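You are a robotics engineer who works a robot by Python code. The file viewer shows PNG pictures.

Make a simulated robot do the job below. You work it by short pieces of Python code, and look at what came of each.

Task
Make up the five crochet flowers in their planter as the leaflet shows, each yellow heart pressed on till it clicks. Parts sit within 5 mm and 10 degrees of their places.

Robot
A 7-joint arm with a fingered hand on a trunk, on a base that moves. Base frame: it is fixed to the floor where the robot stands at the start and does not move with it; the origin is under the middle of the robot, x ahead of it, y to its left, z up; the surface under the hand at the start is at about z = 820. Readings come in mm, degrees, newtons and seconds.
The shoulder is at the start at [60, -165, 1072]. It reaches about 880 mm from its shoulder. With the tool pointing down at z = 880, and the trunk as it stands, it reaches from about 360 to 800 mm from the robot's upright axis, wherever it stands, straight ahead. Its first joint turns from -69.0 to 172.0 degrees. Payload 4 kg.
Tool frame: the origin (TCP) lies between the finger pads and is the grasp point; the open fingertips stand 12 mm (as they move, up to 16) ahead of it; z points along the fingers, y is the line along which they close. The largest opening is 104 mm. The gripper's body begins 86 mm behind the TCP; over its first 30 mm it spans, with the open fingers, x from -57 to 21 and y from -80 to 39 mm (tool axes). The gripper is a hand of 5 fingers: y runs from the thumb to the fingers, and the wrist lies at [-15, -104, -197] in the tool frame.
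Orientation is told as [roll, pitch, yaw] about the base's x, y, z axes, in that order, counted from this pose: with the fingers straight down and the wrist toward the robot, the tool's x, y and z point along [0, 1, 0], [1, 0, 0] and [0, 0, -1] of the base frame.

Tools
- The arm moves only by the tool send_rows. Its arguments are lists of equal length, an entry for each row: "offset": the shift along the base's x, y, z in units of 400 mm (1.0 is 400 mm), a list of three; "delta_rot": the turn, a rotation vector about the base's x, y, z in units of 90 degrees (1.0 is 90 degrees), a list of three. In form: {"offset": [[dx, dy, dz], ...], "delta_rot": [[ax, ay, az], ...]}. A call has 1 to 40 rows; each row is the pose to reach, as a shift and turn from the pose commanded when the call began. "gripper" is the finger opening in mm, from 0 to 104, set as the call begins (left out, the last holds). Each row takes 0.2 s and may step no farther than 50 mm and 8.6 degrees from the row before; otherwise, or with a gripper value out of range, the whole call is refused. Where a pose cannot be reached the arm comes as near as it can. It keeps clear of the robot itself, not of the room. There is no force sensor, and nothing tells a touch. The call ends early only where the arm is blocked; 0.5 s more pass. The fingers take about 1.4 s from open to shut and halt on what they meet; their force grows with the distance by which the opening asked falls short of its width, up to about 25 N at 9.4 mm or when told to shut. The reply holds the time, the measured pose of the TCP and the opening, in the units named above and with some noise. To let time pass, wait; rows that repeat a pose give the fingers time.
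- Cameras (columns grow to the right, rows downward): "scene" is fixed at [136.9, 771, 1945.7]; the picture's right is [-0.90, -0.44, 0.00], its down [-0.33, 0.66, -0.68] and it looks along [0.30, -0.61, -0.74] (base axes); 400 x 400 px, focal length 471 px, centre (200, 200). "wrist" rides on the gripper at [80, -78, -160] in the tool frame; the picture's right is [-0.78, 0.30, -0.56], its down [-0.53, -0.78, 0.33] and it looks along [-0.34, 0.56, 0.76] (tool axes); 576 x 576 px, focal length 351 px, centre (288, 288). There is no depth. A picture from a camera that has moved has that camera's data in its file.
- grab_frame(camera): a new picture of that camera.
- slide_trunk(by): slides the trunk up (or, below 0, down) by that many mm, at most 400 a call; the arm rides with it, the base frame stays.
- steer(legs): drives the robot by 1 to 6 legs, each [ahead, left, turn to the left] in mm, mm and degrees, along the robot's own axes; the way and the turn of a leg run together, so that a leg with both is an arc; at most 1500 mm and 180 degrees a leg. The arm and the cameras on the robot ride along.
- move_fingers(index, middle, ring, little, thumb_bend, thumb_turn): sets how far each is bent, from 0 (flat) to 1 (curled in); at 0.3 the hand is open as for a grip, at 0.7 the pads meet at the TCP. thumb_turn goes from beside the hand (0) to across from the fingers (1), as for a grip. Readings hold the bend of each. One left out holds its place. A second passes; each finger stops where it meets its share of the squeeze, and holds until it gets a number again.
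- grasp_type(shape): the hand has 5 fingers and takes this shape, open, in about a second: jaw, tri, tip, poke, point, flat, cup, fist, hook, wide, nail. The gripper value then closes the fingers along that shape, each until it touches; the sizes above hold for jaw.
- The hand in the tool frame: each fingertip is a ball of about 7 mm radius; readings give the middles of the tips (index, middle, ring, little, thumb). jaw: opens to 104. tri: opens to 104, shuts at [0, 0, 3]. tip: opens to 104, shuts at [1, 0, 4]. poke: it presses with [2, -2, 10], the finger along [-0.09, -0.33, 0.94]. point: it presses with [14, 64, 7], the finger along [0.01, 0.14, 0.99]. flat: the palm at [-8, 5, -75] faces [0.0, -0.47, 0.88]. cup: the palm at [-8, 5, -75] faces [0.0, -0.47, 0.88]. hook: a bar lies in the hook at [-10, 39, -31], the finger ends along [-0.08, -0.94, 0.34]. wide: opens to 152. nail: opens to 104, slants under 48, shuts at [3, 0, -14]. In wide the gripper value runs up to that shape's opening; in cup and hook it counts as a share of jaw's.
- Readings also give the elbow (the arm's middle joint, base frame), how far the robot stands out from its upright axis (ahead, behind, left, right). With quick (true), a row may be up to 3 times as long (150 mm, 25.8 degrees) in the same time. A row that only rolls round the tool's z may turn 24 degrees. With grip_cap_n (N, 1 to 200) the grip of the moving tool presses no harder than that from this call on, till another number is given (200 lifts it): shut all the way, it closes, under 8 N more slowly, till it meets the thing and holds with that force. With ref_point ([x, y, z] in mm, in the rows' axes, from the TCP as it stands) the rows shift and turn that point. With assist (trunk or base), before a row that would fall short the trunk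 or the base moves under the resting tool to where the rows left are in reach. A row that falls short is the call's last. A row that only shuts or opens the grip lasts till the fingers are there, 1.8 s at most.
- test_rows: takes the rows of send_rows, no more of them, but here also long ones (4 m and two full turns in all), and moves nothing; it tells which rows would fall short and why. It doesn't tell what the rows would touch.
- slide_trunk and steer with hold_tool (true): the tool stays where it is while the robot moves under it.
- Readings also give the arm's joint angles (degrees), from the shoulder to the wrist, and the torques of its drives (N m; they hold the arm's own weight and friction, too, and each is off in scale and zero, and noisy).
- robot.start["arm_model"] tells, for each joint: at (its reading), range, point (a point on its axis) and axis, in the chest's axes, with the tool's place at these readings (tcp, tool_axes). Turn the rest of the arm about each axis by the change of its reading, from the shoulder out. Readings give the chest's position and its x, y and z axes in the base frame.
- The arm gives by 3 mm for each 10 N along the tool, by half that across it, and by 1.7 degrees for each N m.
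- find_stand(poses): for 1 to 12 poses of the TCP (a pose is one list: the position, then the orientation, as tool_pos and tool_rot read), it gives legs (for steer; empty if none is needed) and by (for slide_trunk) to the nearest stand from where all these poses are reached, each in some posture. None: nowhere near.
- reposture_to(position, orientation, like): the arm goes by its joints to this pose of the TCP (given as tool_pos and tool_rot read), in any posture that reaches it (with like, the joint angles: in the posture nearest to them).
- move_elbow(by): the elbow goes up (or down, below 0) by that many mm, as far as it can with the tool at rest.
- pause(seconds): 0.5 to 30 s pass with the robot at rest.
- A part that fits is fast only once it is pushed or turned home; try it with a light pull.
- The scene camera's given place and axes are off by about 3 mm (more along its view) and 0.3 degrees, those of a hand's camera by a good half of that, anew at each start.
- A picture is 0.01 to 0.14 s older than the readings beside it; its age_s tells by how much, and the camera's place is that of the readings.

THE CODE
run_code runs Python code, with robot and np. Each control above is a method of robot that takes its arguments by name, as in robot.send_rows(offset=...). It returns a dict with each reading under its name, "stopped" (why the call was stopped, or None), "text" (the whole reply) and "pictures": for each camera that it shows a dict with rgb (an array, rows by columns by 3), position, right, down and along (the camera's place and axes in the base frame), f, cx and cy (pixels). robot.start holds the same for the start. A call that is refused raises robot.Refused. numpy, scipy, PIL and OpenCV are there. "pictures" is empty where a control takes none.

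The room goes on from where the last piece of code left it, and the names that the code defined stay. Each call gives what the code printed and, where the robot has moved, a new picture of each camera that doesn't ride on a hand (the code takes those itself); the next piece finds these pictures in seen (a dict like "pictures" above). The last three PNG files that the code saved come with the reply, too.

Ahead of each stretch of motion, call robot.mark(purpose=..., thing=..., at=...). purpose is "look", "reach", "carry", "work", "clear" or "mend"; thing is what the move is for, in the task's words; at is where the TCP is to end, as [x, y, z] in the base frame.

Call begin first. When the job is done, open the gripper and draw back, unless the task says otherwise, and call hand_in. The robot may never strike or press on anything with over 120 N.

Request:
begin()

```text
The code runs in /workdir/runs/start0.
t: 0.0
tool_pos: [287.1, -483.7, 1104.9]
tool_rot: [0.1, 0.0, 0.0]
width: 103.5
shape: jaw
bend: [0.3, 0.3, 0.3, 0.3, 0.3, 0.97]
fingertips: [[6.2, 57.9, 3.2], [-10.7, 58.9, 4.0], [-27.4, 58.8, -0.6], [-43.0, 56.8, -18.5], [-0.3, -58.2, 2.1]]
joint angles: [71.7, 120.8, -38.4, 108.0, 113.8, -82.9, -2.2]
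joint torques: [-0.79, 4.45, 6.19, -2.21, 0.02, 0.8, -0.01]
elbow: [-90.2, -464.4, 1138.5]
trunk travel left (down, up): [-567.0, 343.0]
robot x, y, heading: [-1.3, 0.4, 0.1]
stands out: [363.0, 240.0, 240.0, 551.0]
chest position: [-0.2, -4.4, 1071.2]
chest axes: [[1.0, 0.0, 0.0], [0.0, 1.0, 0.0041], [0.0, -0.0041, 1.0]]
at 0 s; pictures: scene
```

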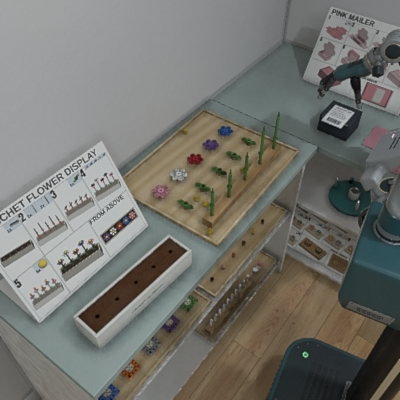

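```python
from PIL import Image
import json
print({k:v for k,v in robot.start.items() if k not in('pictures',)})
p=robot.start['pictures']
for k,v in p.items():
    print(k,{a:b for a,b in v.items() if a!='rgb'})
sc=p['scene']
Image.fromarray(sc['rgb']).resize((1400,1400),Image.LANCZOS).save('s.png')
r=robot.grab_frame(camera='wrist')
w=r['pictures']['wrist']
print({a:b for a,b in w.items() if a!='rgb'})
Image.fromarray(w['rgb']).resize((1152,1152),Image.LANCZOS).save('w.png')
```

```text
{'stopped': None, 'text': 't: 0.0\ntool_pos: [287.1, -483.7, 1104.9]\ntool_rot: [0.1, 0.0, 0.0]\nwidth: 103.5\nshape: jaw\nbend: [0.3, 0.3, 0.3, 0.3, 0.3, 0.97]\nfingertips: [[6.2, 57.9, 3.2], [-10.7, 58.9, 4.0], [-27.4, 58.8, -0.6], [-43.0, 56.8, -18.5], [-0.3, -58.2, 2.1]]\njoint angles: [71.7, 120.8, -38.4, 108.0, 113.8, -82.9, -2.2]\njoint torques: [-0.79, 4.45, 6.19, -2.21, 0.02, 0.8, -0.01]\nelbow: [-90.2, -464.4, 1138.5]\ntrunk travel left (down, up): [-567.0, 343.0]\nrobot x, y, heading: [-1.3, 0.4, 0.1]\nstands out: [363.0, 240.0, 240.0, 551.0]\nchest position: [-0.2, -4.4, 1071.2]\nchest axes: [[1.0, 0.0, 0.0], [0.0, 1.0, 0.0041], [0.0, -0.0041, 1.0]]', 't': 0.0, 'tool_pos': [287.1, -483.7, 1104.9], 'tool_rot': [0.1, 0.0, 0.0], 'width': 103.5, 'shape': 'jaw', 'bend': [0.3, 0.3, 0.3, 0.3, 0.3, 0.97], 'fingertips': [[6.2, 57.9, 3.2], [-10.7, 58.9, 4.0], [-27.4, 58.8, -0.6], [-43.0, 56.8, -18.5], [-0.3, -58.2, 2.1]], 'joint angles': [71.7, 120.8, -38.4, 108.0, 113.8, -82.9, -2.2], 'joint torques': [-0.79, 4.45, 6.19, -2.21, 0.02, 0.8, -0.01], 'elbow': [-90.2, -464.4, 1138.5], 'trunk travel left (down, up)': [-567.0, 343.0], 'robot x, y, heading': [-1.3, 0.4, 0.1], 'stands out': [363.0, 240.0, 240.0, 551.0], 'chest position': [-0.2, -4.4, 1071.2], 'chest axes': [[1.0, 0.0, 0.0],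 [0.0, 1.0, 0.0041], [0.0, -0.0041, 1.0]], 'arm_model': {'at': [71.65, 120.78, -38.43, 107.96, 113.76, -82.87, -2.23], 'range': [[-66.0, 170.0], [-23.0, 147.0], [-147.0, 147.0], [2.0, 144.0], [-164.0, 164.0], [-115.0, 115.0], [-172.0, 172.0]], 'point': [[60.0, -90.6, 0.3], [60.0, -160.6, 0.6], [10.5, -248.2, 17.4], [-90.0, -458.8, 68.1], [-5.9, -480.7, 125.8], [182.6, -488.5, 234.1], [215.8, -488.8, 190.2]], 'axis': [[0.0, -1.0, 0.0041], [-0.3149, -0.0039, -0.9491], [-0.4858, -0.8584, 0.1646], [-0.4431, 0.4042, 0.8002], [0.8665, -0.0356, 0.4979], [-0.0317, -0.9994, -0.0162], [0.6019, -0.0062, -0.7986]], 'slides': [False, False, False, False, False, False, False], 'tcp': [287.1, -475.0, 36.7], 'tool_axes': [[0.0006, 1.0, -0.0072], [1.0, -0.0006, 0.0001], [0.0001, -0.0072, -1.0]]}}
scene {'position': array([ 136.9,  771. , 1945.7]), 'right': array([-0.8972, -0.4415,  0.    ]), 'down': array([-0.325 ,  0.6605, -0.6768]), 'along': array([ 0.2988, -0.6072, -0.7362]), 'f': 471.0, 'cx': 200.0, 'cy': 200.0, 'age_s': 0.074}
wrist {'position': array([ 209.2, -402.7, 1265. ]), 'right': array([ 0.295 , -0.777 ,  0.5561]), 'down': array([-0.7775, -0.5335, -0.3331]), 'along': array([ 0.5554, -0.3341, -0.7615]), 'f': 351.2, 'cx': 288.0, 'cy': 288.0, 'age_s': 0.065}
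{'position': array([ 209.2, -402.7, 1265. ]), 'right': array([ 0.295 , -0.777 ,  0.5561]), 'down': array([-0.7775, -0.5335, -0.3331]), 'along': array([ 0.5554, -0.3341, -0.7615]), 'f': 351.2, 'cx': 288.0, 'cy': 288.0, 'age_s': 0.065}
at 0 s; pictures: s.png, w.png
```

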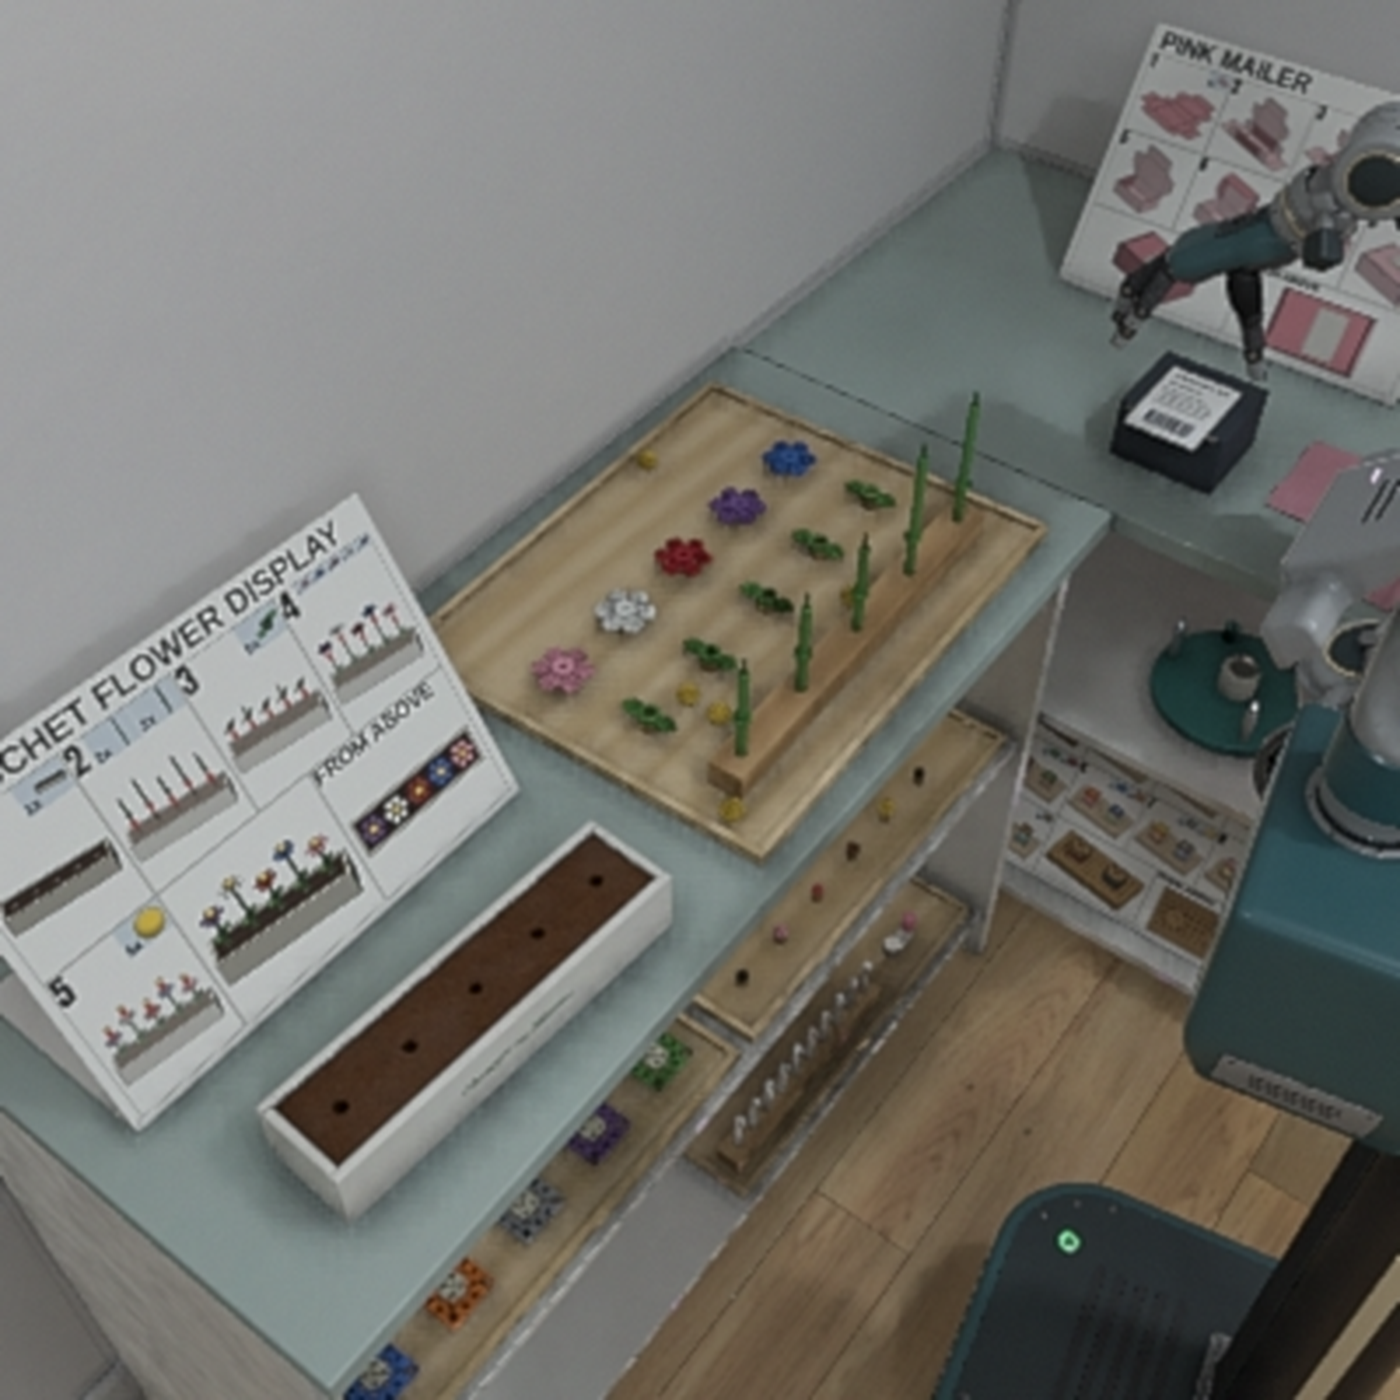

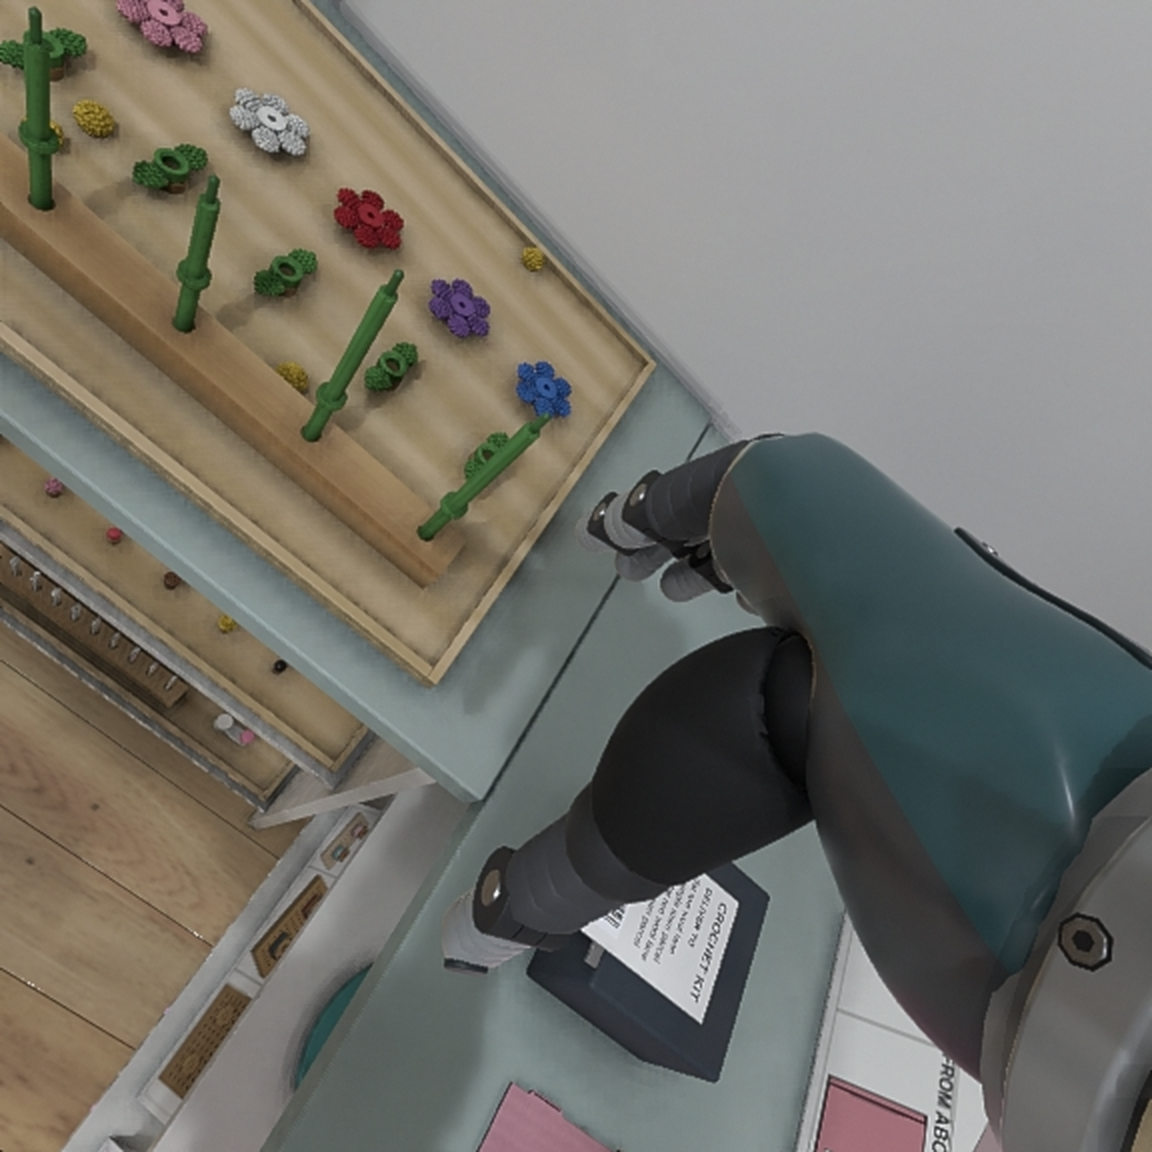

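```python
import cv2
from scipy.spatial.transform import Rotation as Rot
np.set_printoptions(precision=1,suppress=True,linewidth=160)
def grab(cam,n=1):
    ims=[]
    for i in range(n):
        r=robot.grab_frame(camera=cam); c=dict(r['pictures'][cam]); ims.append(c['rgb'].astype(np.float32))
    c['rgb']=np.clip(np.mean(ims,0),0,255).astype(np.uint8)
    c['r']={k:v for k,v in r.items() if k not in('pictures','text')}
    return c
def ray(c,u,v):
    d=np.array(c['along'])+np.array(c['right'])*(u-c['cx'])/c['f']+np.array(c['down'])*(v-c['cy'])/c['f']
    return d/np.linalg.norm(d)
def onz(c,u,v,z):
    d=ray(c,u,v); p=np.array(c['position']); return p+d*(z-p[2])/d[2]
def proj(c,P):
    d=np.array(P,float)-c['position']; z=d@c['along']
    return np.stack([c['cx']+c['f']*(d@c['right'])/z, c['cy']+c['f']*(d@c['down'])/z],-1)
def tri(obs):
    A=np.zeros((3,3));b=np.zeros(3)
    for c,u,v in obs:
        d=ray(c,u,v);M=np.eye(3)-np.outer(d,d);A+=M;b+=M@c['position']
    P=np.linalg.solve(A,b)
    return P,[proj(c,P)-[u,v] for c,u,v in obs]
def crop(c,x0,y0,x1,y1,s,name,grid=None,gain=1.0):
    im=cv2.resize(c['rgb'][y0:y1,x0:x1],None,fx=s,fy=s,interpolation=cv2.INTER_CUBIC)
    im=np.clip(im*gain,0,255).astype(np.uint8).copy()
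    if grid:
        for x in range((x0//grid+1)*grid,x1,grid):
            X=int((x-x0)*s); cv2.line(im,(X,0),(X,12),(255,255,0),1); cv2.putText(im,str(x),(X+2,24),0,0.4,(255,255,0),1)
        for y in range((y0//grid+1)*grid,y1,grid):
            Y=int((y-y0)*s); cv2.line(im,(0,Y),(12,Y),(255,255,0),1); cv2.putText(im,str(y),(14,Y+4),0,0.4,(255,255,0),1)
    Image.fromarray(im).save(name); return im
S0=grab('scene',12); W0=grab('wrist',6)
print(S0['r']['t'])
crop(S0,0,130,160,330,7,'a.png',gain=1.3)
crop(S0,120,95,310,255,7,'b.png',grid=10,gain=1.4)
crop(W0,0,0,340,350,4,'c.png',grid=20,gain=1.2)
for n,(u,v) in dict(h1=(340,1107),h2=(409,1046),h3=(476,988),h4=(538,932),h5=(596,880)).items():
    print(n,onz(S0,u/3.5,v/3.5,880))
for n,(u,v) in dict(c1=(762,857),c2=(1047,524),c3=(712,385),t1=(1110,515),t2=(335,1390),t3=(735,347),l1=(140,1130),l2=(518,792)).items():
    print(n,onz(S0,u/3.5,v/3.5,820))
```

```text
Traceback (most recent call last):
  File "code2", line 36, in <module>
    print(S0['r']['t'])
          ~~~~~~~^^^^^
KeyError: 't'
at 0 s; pictures: none, as the robot has not moved
```

```python
print(S0['r'])
crop(S0,0,130,160,330,7,'a.png',gain=1.3)
crop(S0,120,95,310,255,7,'b.png',grid=10,gain=1.4)
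crop(W0,0,0,340,350,4,'c.png',grid=20,gain=1.2)
for n,(u,v) in dict(h1=(340,1107),h2=(409,1046),h3=(476,988),h4=(538,932),h5=(596,880)).items():
    print(n,onz(S0,u/3.5,v/3.5,880))
for n,(u,v) in dict(c1=(762,857),c2=(1047,524),c3=(712,385),t1=(1110,515),t2=(335,1390),t3=(735,347),l1=(140,1130),l2=(518,792)).items():
    print(n,onz(S0,u/3.5,v/3.5,820))
```

```text
{'stopped': None, 'taken': ''}
h1 [625.9 360.8 880. ]
h2 [608.9 297.  880. ]
h3 [590.8 232.4 880. ]
h4 [574.3 167.5 880. ]
h5 [557.8 103.7 880. ]
c1 [466.  -17.6 820. ]
c2 [ 382.1 -535.6  820. ]
c3 [ 794.2 -595.4  820. ]
t1 [ 328.1 -577.8  820. ]
t2 [536.  513.7 820. ]
t3 [ 802.  -672.1  820. ]
l1 [776.8 419.6 820. ]
l2 [689.2  12.4 820. ]
at 0 s; pictures: a.png, b.png, c.png
```

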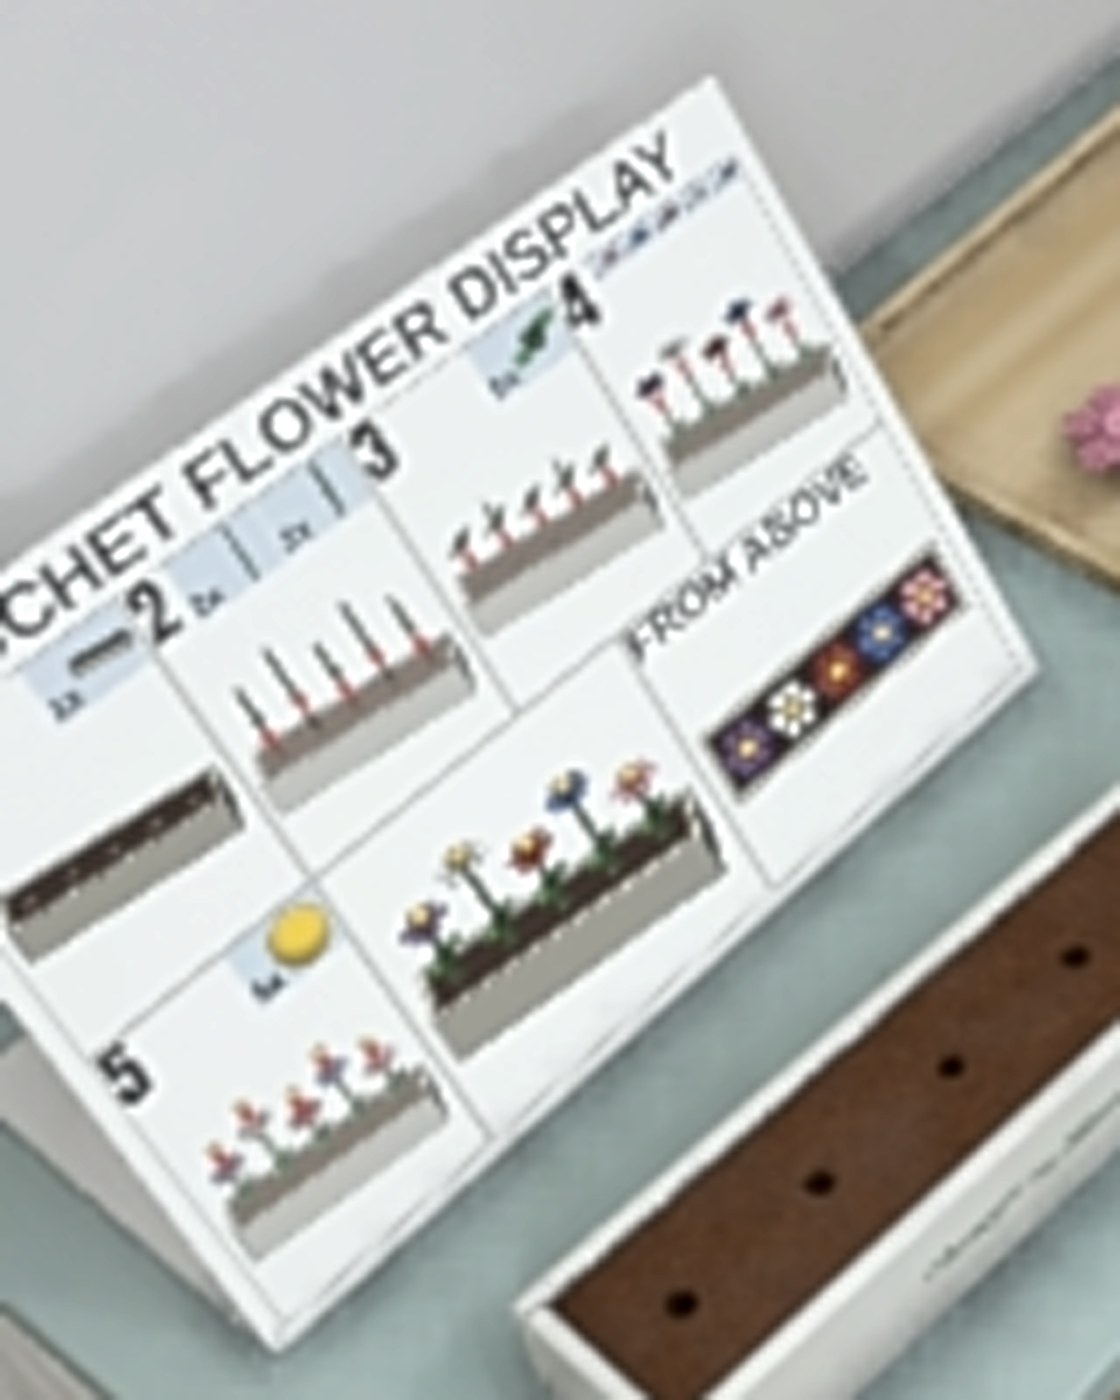

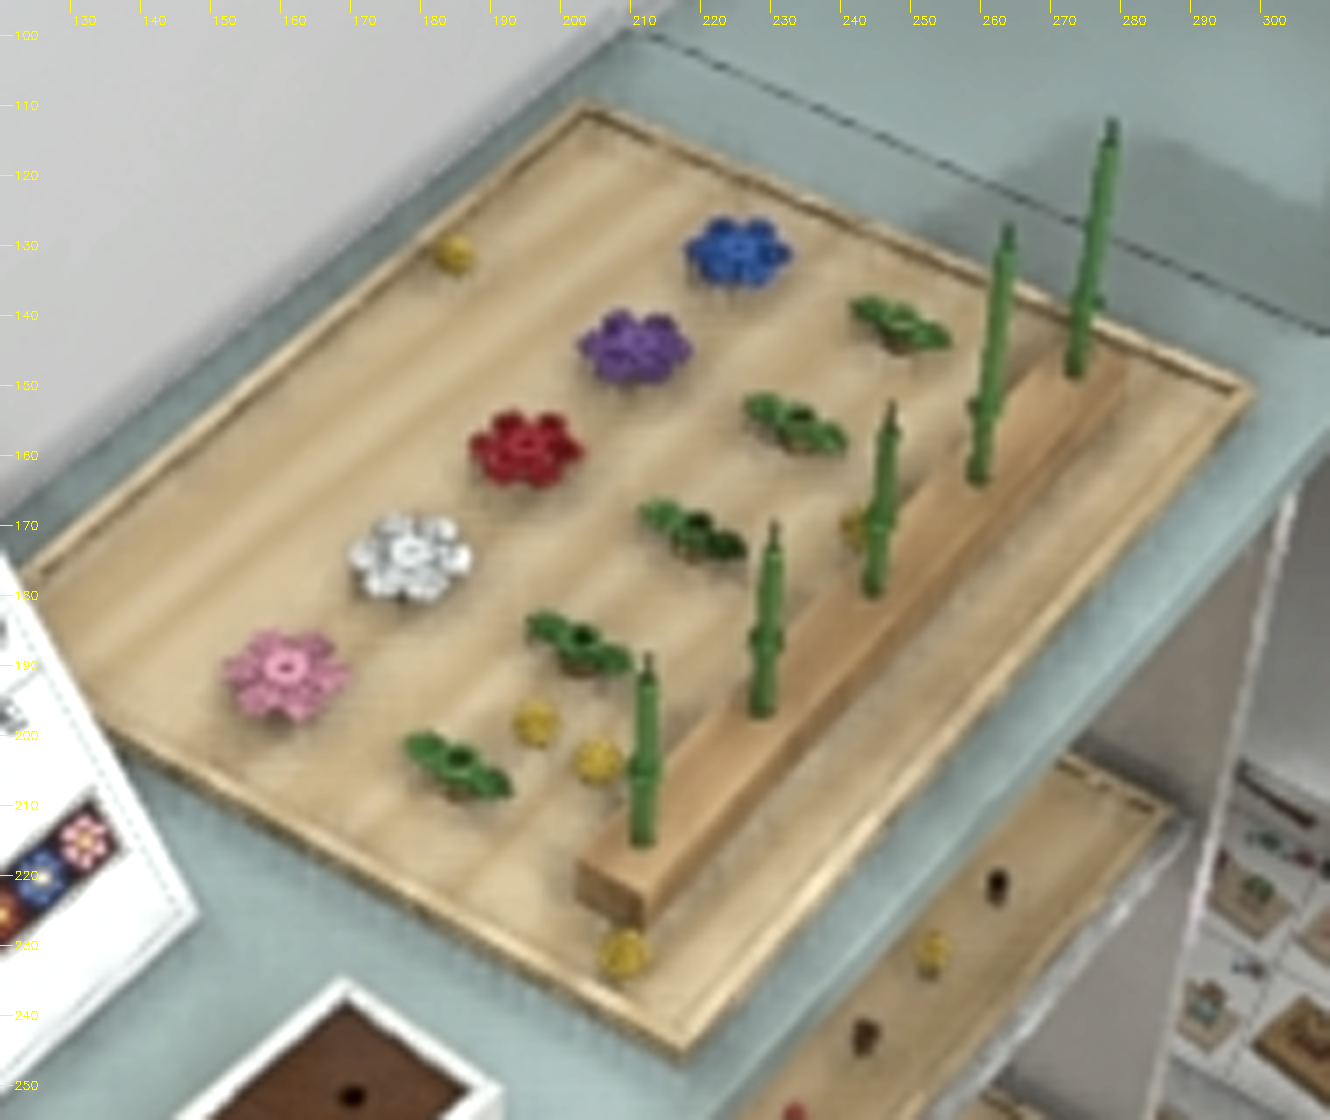

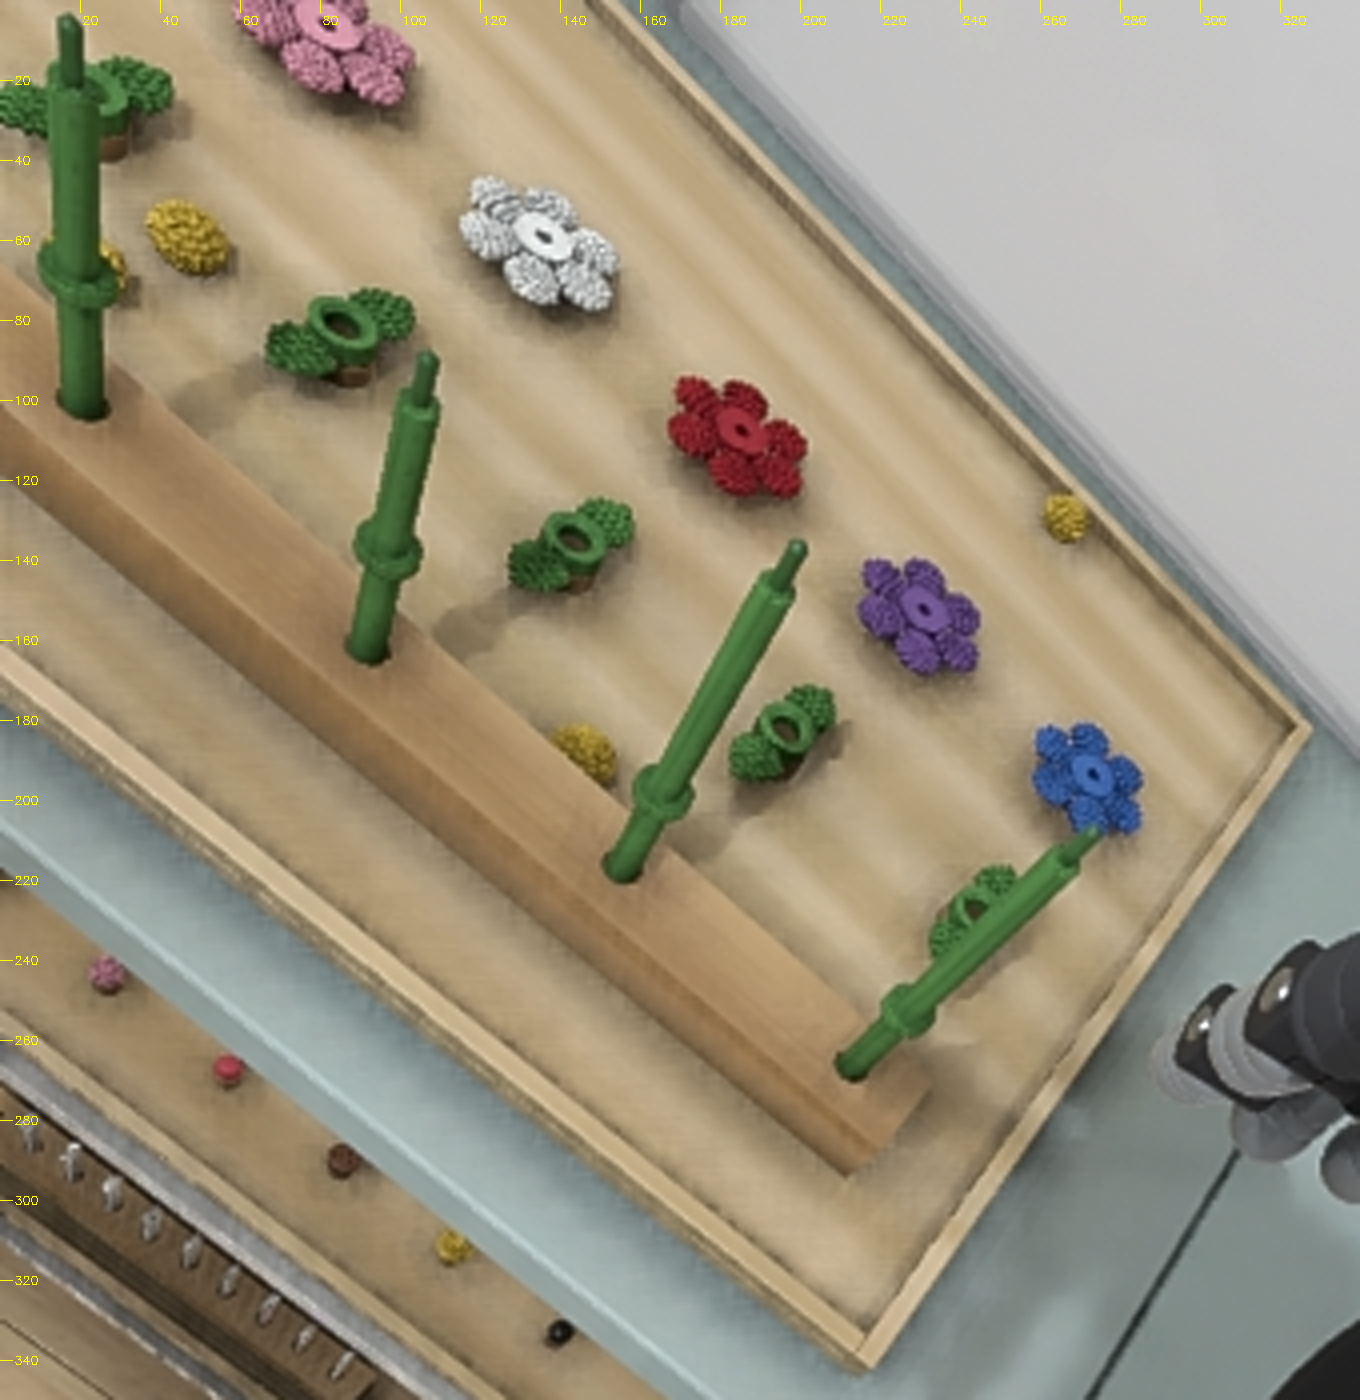

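```python
def sb(X,Y): return (S0,120+X/7,95+Y/7)
def wc(X,Y): return (W0,X/4,Y/4)
pairs=dict(s2t=((774,520),(70,15)),s2b=((763,710),(84,405)),s3t=((892,402),(428,352)),s3b=((873,592),(369,650)),
s4t=((1009,225),(800,541)),s4b=((978,480),(622,870)),s5t=((1112,118),(1100,828)),s5b=((1075,373),(850,1068)),
L2=((582,636),(341,324)),L3=((699,523),(573,538)),L4=((801,415),(787,731)),L5=((905,318),(972,908)),
pink=((286,667),(328,22)),white=((409,551),(543,236)),red=((527,443),(741,430)),purple=((636,342),(924,609)),blue=((739,247),(1093,774)),
H1=((536,722),(188,237)),H5=((453,255),(1066,517)),tc2=((1252,385),(866,1362)),tc3=((583,102),(1312,727)))
E={}
for k,(a,b) in pairs.items():
    P,res=tri([sb(*a),wc(*b)]);E[k]=P;print(k,P,res)
print('s1b',onz(*sb(642,840),E['s2b'][2]),'s1t',onz(*sb(648,652),E['s2t'][2]))
print('L1',onz(*sb(459,758),E['L2'][2]))
for k,a in dict(H2=(598,760),H3=(624,953),H4=(860,527)).items(): print(k,onz(*sb(*a),E['H1'][2]))
crop(S0,60,225,210,360,8,'a.png',grid=10,gain=1.4)
for yaw in (-14,0,30,60):
    print(yaw,robot.find_stand(poses=[[626,361,1050,0,0,yaw],[626,361,930,0,0,yaw],[470,-470,1000,0,0,yaw],[750,-420,835,0,0,yaw],[500,-40,835,0,0,yaw]]))
```

```text
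s2t [ 506.9 -183.8  975. ] [array([-0.6, -0.8]), array([-2.8,  1.9])]
s2b [ 506.9 -183.8  856.7] [array([-0.7, -0.8]), array([-2.5,  1.8])]
s3t [ 491.2 -277.2  974.3] [array([-0.6, -0.9]), array([-3. ,  2.1])]
s3b [ 492.2 -277.7  855.1] [array([-0.8, -0.9]), array([-2.7,  2.1])]
s4t [ 476.  -370.6 1013.2] [array([-0.6, -1.3]), array([-4. ,  2.7])]
s4b [ 476.4 -371.8  854.9] [array([-0.8, -1. ]), array([-2.6,  2.2])]
s5t [ 460.8 -465.  1014. ] [array([-0.5, -1.3]), array([-3.9,  2.3])]
s5b [ 460.7 -465.6  855.6] [array([-0.7, -0.9]), array([-2.3,  1.9])]
L2 [ 604.8 -199.6  845.4] [array([-0.5, -0.7]), array([-1.7,  1.2])]
L3 [ 588.1 -293.4  845.9] [array([-0.6, -0.9]), array([-2.2,  1.6])]
L4 [ 574.9 -387.2  845.4] [array([-0.5, -0.9]), array([-2.1,  1.5])]
L5 [ 556.  -477.3  847.4] [array([-0.5, -1. ]), array([-2.2,  1.5])]
pink [ 719.3 -121.4  845.9] [array([-0.5, -0.9]), array([-2. ,  1.4])]
white [ 704.3 -215.1  845. ] [array([-0.4, -0.8]), array([-1.7,  1.2])]
red [ 688.1 -308.6  845.4] [array([-0.5, -0.9]), array([-1.9,  1.3])]
purple [ 672.8 -402.2  845.1] [array([-0.4, -1. ]), array([-2.1,  1.3])]
blue [ 656.9 -495.5  845.5] [array([-0.4, -1.1]), array([-2.3,  1.4])]
H1 [ 604.  -149.3  835.4] [array([-0.5, -0.7]), array([-1.9,  1.3])]
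H5 [ 792.6 -431.1  837.4] [array([-0.3, -0.9]), array([-1.7,  1. ])]
tc2 [ 383.  -521.3  832.6] [array([-0.7, -0.6]), array([-1.7,  1.9])]
tc3 [ 791.3 -585.4  836.7] [array([-0.3, -1.4]), array([-2.7,  1.2])]
s1b [519.4 -87.2 856.7] s1t [518.9 -86.9 975. ]
L1 [ 618.1 -103.8  845.4]
H2 [ 565.2 -138.5  835.4]
H3 [506.4 -42.3 835.4]
H4 [ 517.4 -332.1  835.4]
-14 {'stopped': None, 'text': 'legs: [[225.0, 75.0, 0.0]]\nby: 200.0', 'legs': [[225.0, 75.0, 0.0]], 'by': 200.0, 'pictures': {}}
0 {'stopped': None, 'text': 'legs: [[225.0, 75.0, 0.0]]\nby: 200.0', 'legs': [[225.0, 75.0, 0.0]], 'by': 200.0, 'pictures': {}}
30 {'stopped': None, 'text': 'legs: [[150.0, 75.0, 0.0]]\nby: 100.0', 'legs': [[150.0, 75.0, 0.0]], 'by': 100.0, 'pictures': {}}
60 {'stopped': None, 'text': 'legs: [[150.0, 0.0, 0.0], [0.0, 0.0, 15.0]]\nby: 100.0', 'legs': [[150.0, 0.0, 0.0], [0.0, 0.0, 15.0]], 'by': 100.0, 'pictures': {}}
at 0 s; pictures: scene, a.png
```

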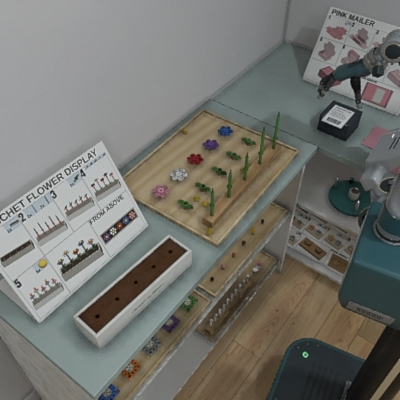

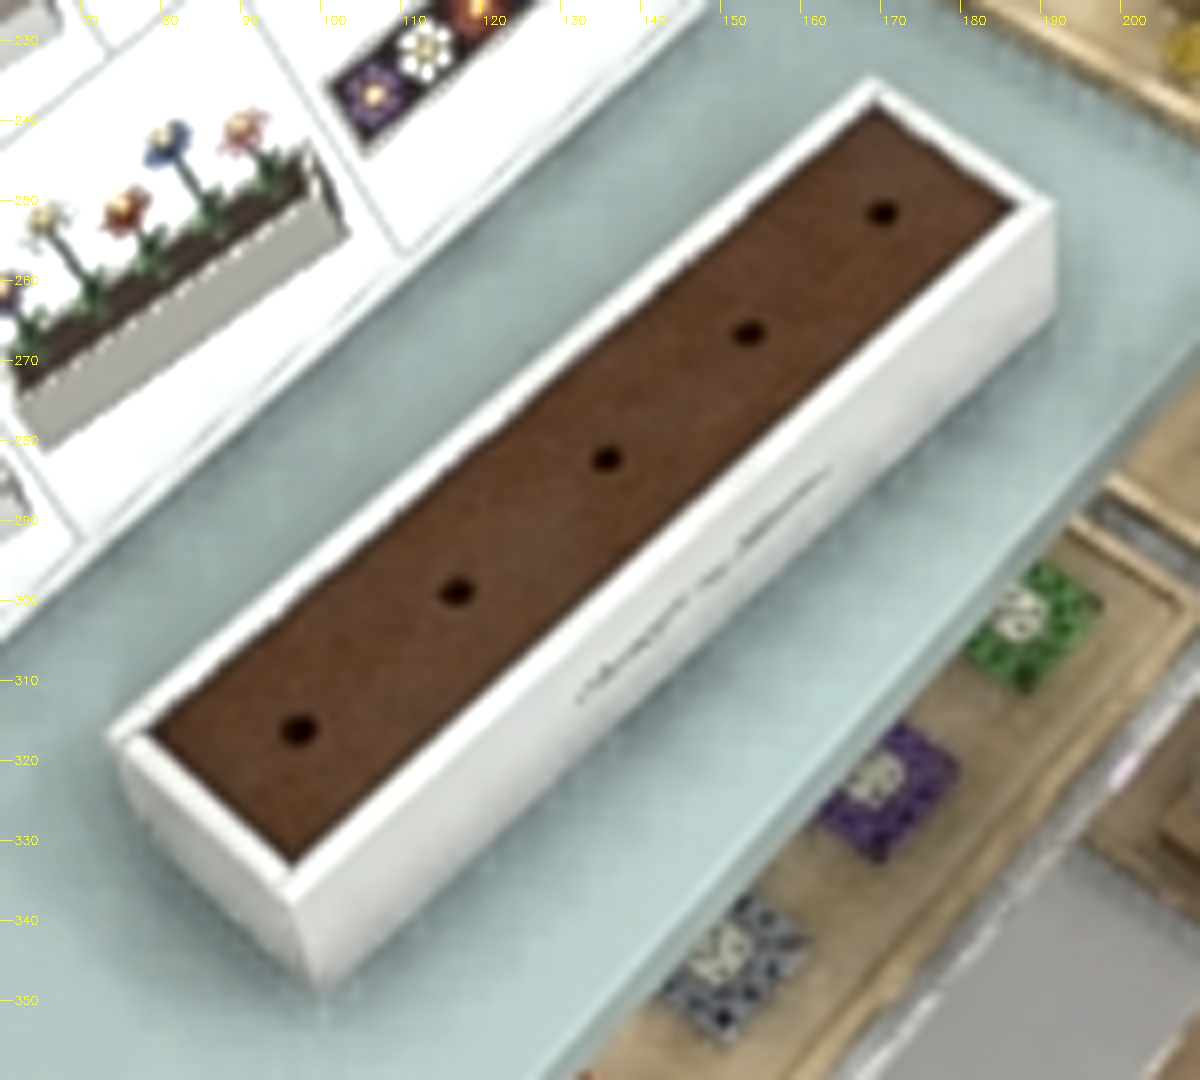

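```python
from scipy.optimize import least_squares
AM=robot.start['arm_model']
q0=np.array(AM['at']);PT=np.array(AM['point']);AX=np.array(AM['axis']);AX/=np.linalg.norm(AX,axis=1)[:,None];RG=np.array(AM['range'])
R0=np.array([[0,1,0],[1,0,0],[0,0,-1.]]).T
def Rm(rpy): return Rot.from_euler('xyz',rpy,degrees=True).as_matrix()@R0
def rpy_of(R): return Rot.from_matrix(R@R0.T).as_euler('xyz',degrees=True)
def fk(q):
    R=np.eye(3);t=np.zeros(3);pts=[]
    for i in range(7):
        pts.append(R@PT[i]+t)
        Ri=Rot.from_rotvec(AX[i]*np.radians(q[i]-q0[i])).as_matrix()
        t=R@(PT[i]-Ri@PT[i])+t;R=R@Ri
    return R@np.array(AM['tcp'])+t,R@np.array(AM['tool_axes']).T,pts
def ik(P,R,base,zc,qi=None,marg=8):
    Rb=Rot.from_euler('z',base[2],degrees=True).as_matrix()
    Pc=Rb.T@(np.array(P,float)-[base[0],base[1]-4.4,zc]);Rc=Rb.T@R
    qi=q0 if qi is None else qi
    mid=RG.mean(1);hw=(RG[:,1]-RG[:,0])/2
    def f(q):
        p,r,_=fk(q)
        return np.r_[p-Pc,200*Rot.from_matrix(r@Rc.T).as_rotvec(),1.0*((q-mid)/hw)**3]
    s=least_squares(f,np.clip(qi,RG[:,0]+marg+.1,RG[:,1]-marg-.1),bounds=(RG[:,0]+marg,RG[:,1]-marg),max_nfev=60)
    return s.x,np.linalg.norm(s.fun[:6])
T=dict(s1=([519,-87,950],20),s1u=([519,-87,1060],20),s5=([461,-465,990],20),s5u=([461,-465,1100],20),h1u=([626,361,1100],20),h1=([626,361,950],20),h5=([558,104,950],20),
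L1=([618,-104,845],80),L5=([556,-477,845],80),L5u=([556,-477,1050],80),lh1=([626,361,950],76),lh1u=([626,361,1050],76),lh5=([558,104,950],76),
blue=([657,-495,845],20),pink=([719,-121,845],20),H5=([793,-431,833],20),H3=([506,-42,833],20),H4=([517,-332,833],80))
for base,zc in [((120,60,0),1071),((120,60,0),1200),((100,60,10),1200),((120,0,0),1200),((120,60,0),1300)]:
    print(base,zc)
    for k,(P,y) in T.items():
        q,e=ik(P,Rm([0,0,y]),base,zc); print('  ',k,round(e,1),q.round(0))
```

```text
(120, 60, 0) 1071
   s1 17.1 [ 119.   71. -103.  136.   84.  -68.   48.]
   s1u 0.0 [104.  66. -63. 131.  93. -90.  47.]
   s5 0.0 [ 85. 111. -67.  98. 114. -76. -32.]
   s5u 0.0 [ 58. 109. -31.  88. 120. -87. -29.]
   h1u 1.5 [123. -15. -90.  61.  90. -77.  60.]
   h1 0.0 [103. -13. -91.  74.  69. -76.  72.]
   h5 0.0 [108.  32. -93. 126.  70. -77.  79.]
   L1 0.0 [ 63.  59. -59. 102. 103. -72. -44.]
   L5 0.0 [  69.   77.  -66.   54.  121.  -98. -102.]
   L5u 2.2 [ -33.  119.   18.   43.  156. -107. -105.]
   lh1 0.0 [ 94.  -7. -81.  68.  91. -62.  -1.]
   lh1u 0.0 [105.  -9. -78.  60. 101. -68.  -4.]
   lh5 0.0 [ 88.  38. -74. 115.  94. -67.   1.]
   blue 0.0 [ 46.  74. -34.  63.  98. -68. -41.]
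   pink 0.0 [ 69.  55. -68. 101.  64. -63.  26.]
   H5 0.0 [ 71.  48. -43.  34.  82. -69. -45.]
   H3 34.4 [ 122.   53. -135.  136.   59.  -48.   73.]
   H4 0.0 [ 41.  91. -48.  96. 127. -75. -83.]
(120, 60, 0) 1200
   s1 22.5 [ 123.   64. -139.  136.   55.  -45.   63.]
   s1u 20.4 [ 118.   71. -106.  136.   81.  -66.   48.]
   s5 0.0 [ 86. 114. -90. 101. 114. -56. -41.]
   s5u 0.0 [ 87. 112. -72.  99. 114. -73. -33.]
   h1u 0.0 [106. -13. -91.  73.  72. -76.  71.]
   h1 0.0 [ 82. -13. -91.  75.  47. -76.  73.]
   h5 0.0 [ 84.  31. -94. 127.  45. -79.  81.]
   L1 0.0 [ 46.  54. -56.  95.  95. -64. -54.]
   L5 0.0 [  44.   68.  -48.   45.  115.  -91. -112.]
   L5u 0.0 [  90.   78.  -80.   54.  121. -105.  -97.]
   lh1 0.0 [ 80.  -6. -86.  69.  80. -54.  -2.]
   lh1u 0.0 [ 91.  -7. -82.  69.  89. -60.  -1.]
   lh5 0.0 [ 69.  38. -75. 116.  77. -62.  -2.]
   blue 0.0 [ 39.  69. -43.  55. 107. -53. -53.]
   pink 0.0 [ 49.  50. -60.  94.  52. -54.  23.]
   H5 2.0 [ 66.  37. -26.  10.  73. -59. -65.]
   H3 0.0 [ 38.  60. -73. 135.  21. -66.  60.]
   H4 0.0 [ 13.  80. -33.  89. 120. -66. -91.]
(100, 60, 10) 1200
   s1 25.8 [ 126.   83. -139.  136.   59.  -52.   52.]
   s1u 23.6 [ 36.  72. -14. 136.  76. -90.  40.]
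   s5 0.0 [ 94. 124. -94.  99. 112. -60. -42.]
   s5u 0.0 [ 93. 122. -75.  96. 112. -77. -34.]
   h1u 0.0 [105.  -1. -92.  77.  70. -78.  72.]
   h1 0.0 [ 83.  -1. -91.  79.  48. -77.  75.]
   h5 0.0 [ 79.  44. -88. 129.  43. -81.  78.]
   L1 0.0 [ 37.  65. -49.  96. 100. -59. -56.]
   L5 0.0 [  26.   76.  -34.   41.  122.  -90. -116.]
   L5u 0.0 [  80.   87.  -69.   51.  120. -107.  -99.]
   lh1 0.0 [ 81.   6. -86.  73.  81. -53.   1.]
   lh1u 0.0 [ 94.   6. -87.  73.  92. -57.   1.]
   lh5 0.0 [ 65.  50. -70. 118.  78. -60.  -2.]
   blue 0.0 [ 20.  78. -32.  52. 121. -49. -58.]
   pink 0.0 [ 43.  61. -54.  96.  54. -50.  25.]
   H5 3.4 [ 62.  47. -26.  10.  80. -59. -66.]
   H3 1.7 [ 43.  72. -79. 136.  20. -60.  70.]
   H4 0.0 [  47.   94.  -81.   87.  140.  -57. -103.]
(120, 0, 0) 1200
   s1 23.2 [ 116.   50. -131.  136.   52.  -51.   80.]
   s1u 20.8 [ 124.   56. -113.  136.   79.  -63.   64.]
   s5 0.0 [ 81. 116. -87. 113. 110. -50. -30.]
   s5u 0.0 [ 87. 114. -71. 111. 111. -70. -23.]
   h1u 34.5 [104. -15. -90.  72.  69. -70.  72.]
   h1 34.4 [ 80. -15. -90.  73.  45. -69.  74.]
   h5 0.0 [ 87.  20. -97. 120.  46. -80.  86.]
   L1 0.0 [ 49.  49. -60.  98.  89. -61. -45.]
   L5 0.0 [  34.   73.  -42.   64.  117.  -83. -101.]
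   L5u 0.0 [ 81.  82. -71.  71. 123. -98. -86.]
   lh1 9.9 [ 83. -15. -90.  58.  85. -49.  -3.]
   lh1u 9.4 [ 96. -15. -90.  59.  97. -53.  -3.]
   lh5 0.0 [ 71.  28. -78. 111.  73. -62.   4.]
   blue 0.0 [ 35.  73. -46.  70. 102. -46. -39.]
   pink 0.0 [ 52.  44. -64.  96.  46. -57.  31.]
   H5 0.0 [ 55.  45. -42.  41.  82. -55. -41.]
   H3 0.0 [ 39.  47. -74. 134.  18. -76.  62.]
   H4 0.0 [ 16.  79. -37.  98. 115. -61. -81.]
(120, 60, 0) 1300
   s1 0.0 [ 35.  68. -64. 135.  29. -59.  53.]
   s1u 23.6 [ 125.   65. -139.  136.   59.  -46.   62.]
   s5 0.0 [  79.  109. -103.   98.  123.  -38.  -53.]
   s5u 0.0 [ 87. 114. -89. 101. 114. -58. -40.]
   h1u 0.0 [ 91. -13. -91.  76.  56. -76.  74.]
   h1 0.0 [ 65. -14. -88.  69.  31. -73.  69.]
   h5 0.0 [ 57.  31. -85. 121.  25. -79.  70.]
   L1 0.0 [ 39.  49. -59.  84.  93. -56. -64.]
   L5 0.0 [  46.   52.  -40.   18.  101.  -92. -128.]
   L5u 0.0 [  62.   76.  -62.   53.  120.  -96. -103.]
   lh1 0.0 [ 66.  -8. -83.  62.  69. -51.  -8.]
   lh1u 0.0 [ 80.  -6. -86.  69.  80. -54.  -2.]
   lh5 0.0 [ 52.  36. -71. 110.  66. -58. -10.]
   blue 0.0 [ 35.  55. -31.  37. 101. -53. -67.]
   pink 0.0 [ 44.  45. -65.  83.  47. -42.  22.]
   H5 26.0 [ 57.  34. -30.  10.  85. -46. -71.]
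   H3 0.0 [ 12.  50. -56. 122.  10. -57.  48.]
   H4 0.0 [  18.   70.  -44.   77.  118.  -62. -100.]
at 0 s; pictures: none, as the robot has not moved
```

```python
LOG=[];PICS={'W0':W0}
class St: pass
st=St()
def upd(r,sync=False):
    st.r=r; st.pos=np.array(r['tool_pos']); st.R=Rm(r['tool_rot'])
    if sync: st.cp=st.pos.copy(); st.cR=st.R.copy()
    LOG.append({k:v for k,v in r.items() if k not in('pictures','text')})
    return r
def show(r=None):
    r=r or st.r
    print('t',r['t'],'pos',r['tool_pos'],'rot',r['tool_rot'],'w',r['width'],'stopped',r['stopped'],'\n  q',r['joint angles'],'elbow',r['elbow'],'chest',r['chest position'],'\n  tips',r['fingertips'],'\n  tq',r['joint torques'])
def snap(name,n=4):
    c=grab('wrist',n); c['tp']=st.pos.copy(); c['tR']=st.R.copy(); c['cp']=st.cp.copy(); c['cR']=st.cR.copy(); c['rd']=LOG[-1]; PICS[name]=c; return c
robot.mark(purpose='reach',thing='short stem',at=[519,-87,935])
r=upd(robot.steer(legs=[[110,65,0]]),True); print(r['text'])
W1=snap('W1')
r=upd(robot.grasp_type(shape='tri')); print(r['text'])
W1b=snap('W1b')
print(W1['position'],W1b['position'])
crop(W1b,0,0,576,576,2,'a.png',grid=50,gain=1.2)
```

```text
t: 1.7
tool_pos: [396.1, -418.4, 1104.9]
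tool_rot: [0.1, 0.0, 0.0]
width: 103.8
shape: jaw
bend: [0.3, 0.3, 0.3, 0.3, 0.3, 0.97]
fingertips: [[6.2, 57.9, 3.2], [-10.7, 58.9, 4.0], [-27.4, 58.8, -0.6], [-43.0, 56.8, -18.5], [-0.3, -58.2, 2.1]]
joint angles: [71.6, 120.8, -38.4, 108.0, 113.8, -82.9, -2.1]
joint torques: [-0.81, 4.26, 5.95, -2.53, 0.02, 0.78, -0.04]
elbow: [18.7, -398.9, 1139.0]
trunk travel left (down, up): [-567.0, 343.0]
robot x, y, heading: [110.4, 67.5, 0.2]
stands out: [364.0, 240.0, 240.0, 550.0]
chest position: [108.2, 60.1, 1070.6]
chest axes: [[1.0, 0.0001, -0.0002], [-0.0001, 1.0, 0.0039], [0.0002, -0.0039, 1.0]]
t: 2.6
tool_pos: [396.2, -418.5, 1104.9]
tool_rot: [0.1, 0.0, -0.1]
width: 102.2
shape: tri
bend: [0.31, 0.3, 0.92, 0.92, 0.3, 0.97]
fingertips: [[8.7, 57.8, 2.9], [-9.7, 58.4, 4.0], [-24.7, -7.4, -50.8], [-36.3, -9.1, -56.6], [0.4, -60.3, 1.8]]
joint angles: [71.7, 120.8, -38.4, 108.0, 113.8, -82.8, -2.2]
joint torques: [-0.68, 4.93, 6.14, -2.16, 0.03, 0.77, -0.01]
elbow: [20.2, -397.4, 1140.4]
trunk travel left (down, up): [-567.0, 343.0]
robot x, y, heading: [110.8, 67.8, 0.2]
stands out: [363.0, 240.0, 240.0, 551.0]
chest position: [108.3, 60.2, 1070.6]
chest axes: [[1.0, -0.0001, 0.0001], [0.0001, 1.0, 0.0041], [-0.0001, -0.0041, 1.0]]
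[ 317.3 -337.7 1266.6] [ 317.3 -337.9 1266.6]
at 3 s; pictures: scene, a.png
```

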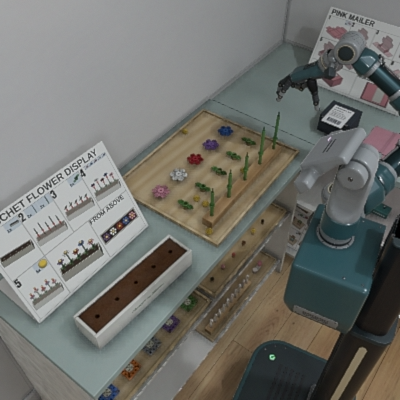

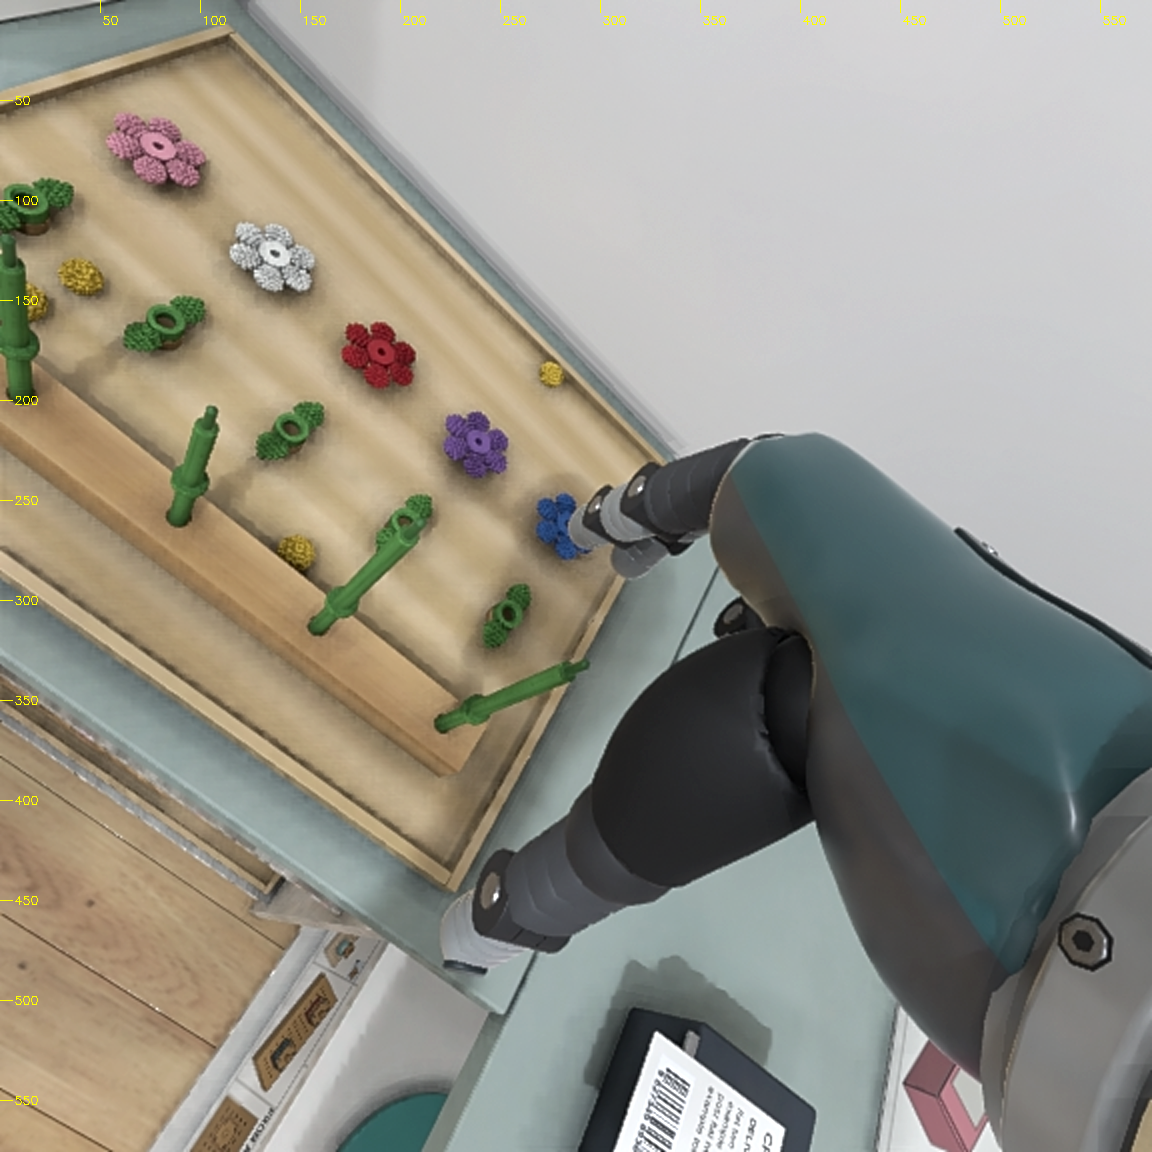

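```python
np.set_printoptions(precision=4)
for c,rd in ((W0,robot.start),(W1,LOG[0]),(W1b,LOG[1])):
    R=Rm(rd['tool_rot']);p=np.array(rd['tool_pos'])
    print(R.T@(c['position']-p),R.T@c['right'],R.T@c['down'],R.T@c['along'],c['f'],c['age_s'])
for i in range(4):
    c=robot.grab_frame(camera='wrist'); w=c['pictures']['wrist']; print(w['position'],w['along'],w['age_s'],c['text'])
np.set_printoptions(precision=1)
crop(W1b,0,80,200,280,7,'a.png',grid=10,gain=1.2)
```

```text
[  81.2793  -77.9    -159.9584] [-0.776   0.295  -0.5575] [-0.5341 -0.7775  0.3322] [-0.3354  0.5554  0.7609] 351.2 0.065
[  80.9821  -78.8    -161.5589] [-0.7756  0.2965 -0.5573] [-0.5356 -0.7762  0.3326] [-0.3339  0.5564  0.7609] 351.2 0.09
[  80.7443  -79.0406 -161.5593] [-0.7756  0.2973 -0.5569] [-0.5364 -0.7754  0.3334] [-0.3327  0.5573  0.7608] 351.2 0.093
[ 317.3 -337.9 1266.6] [ 0.5567 -0.3323 -0.7614] 0.093 taken
[ 317.3 -337.9 1266.6] [ 0.5567 -0.3323 -0.7614] 0.093 taken
[ 317.3 -337.9 1266.6] [ 0.5567 -0.3323 -0.7614] 0.093 taken
[ 317.3 -337.9 1266.6] [ 0.5567 -0.3323 -0.7614] 0.093 taken
at 3 s; pictures: a.png
```

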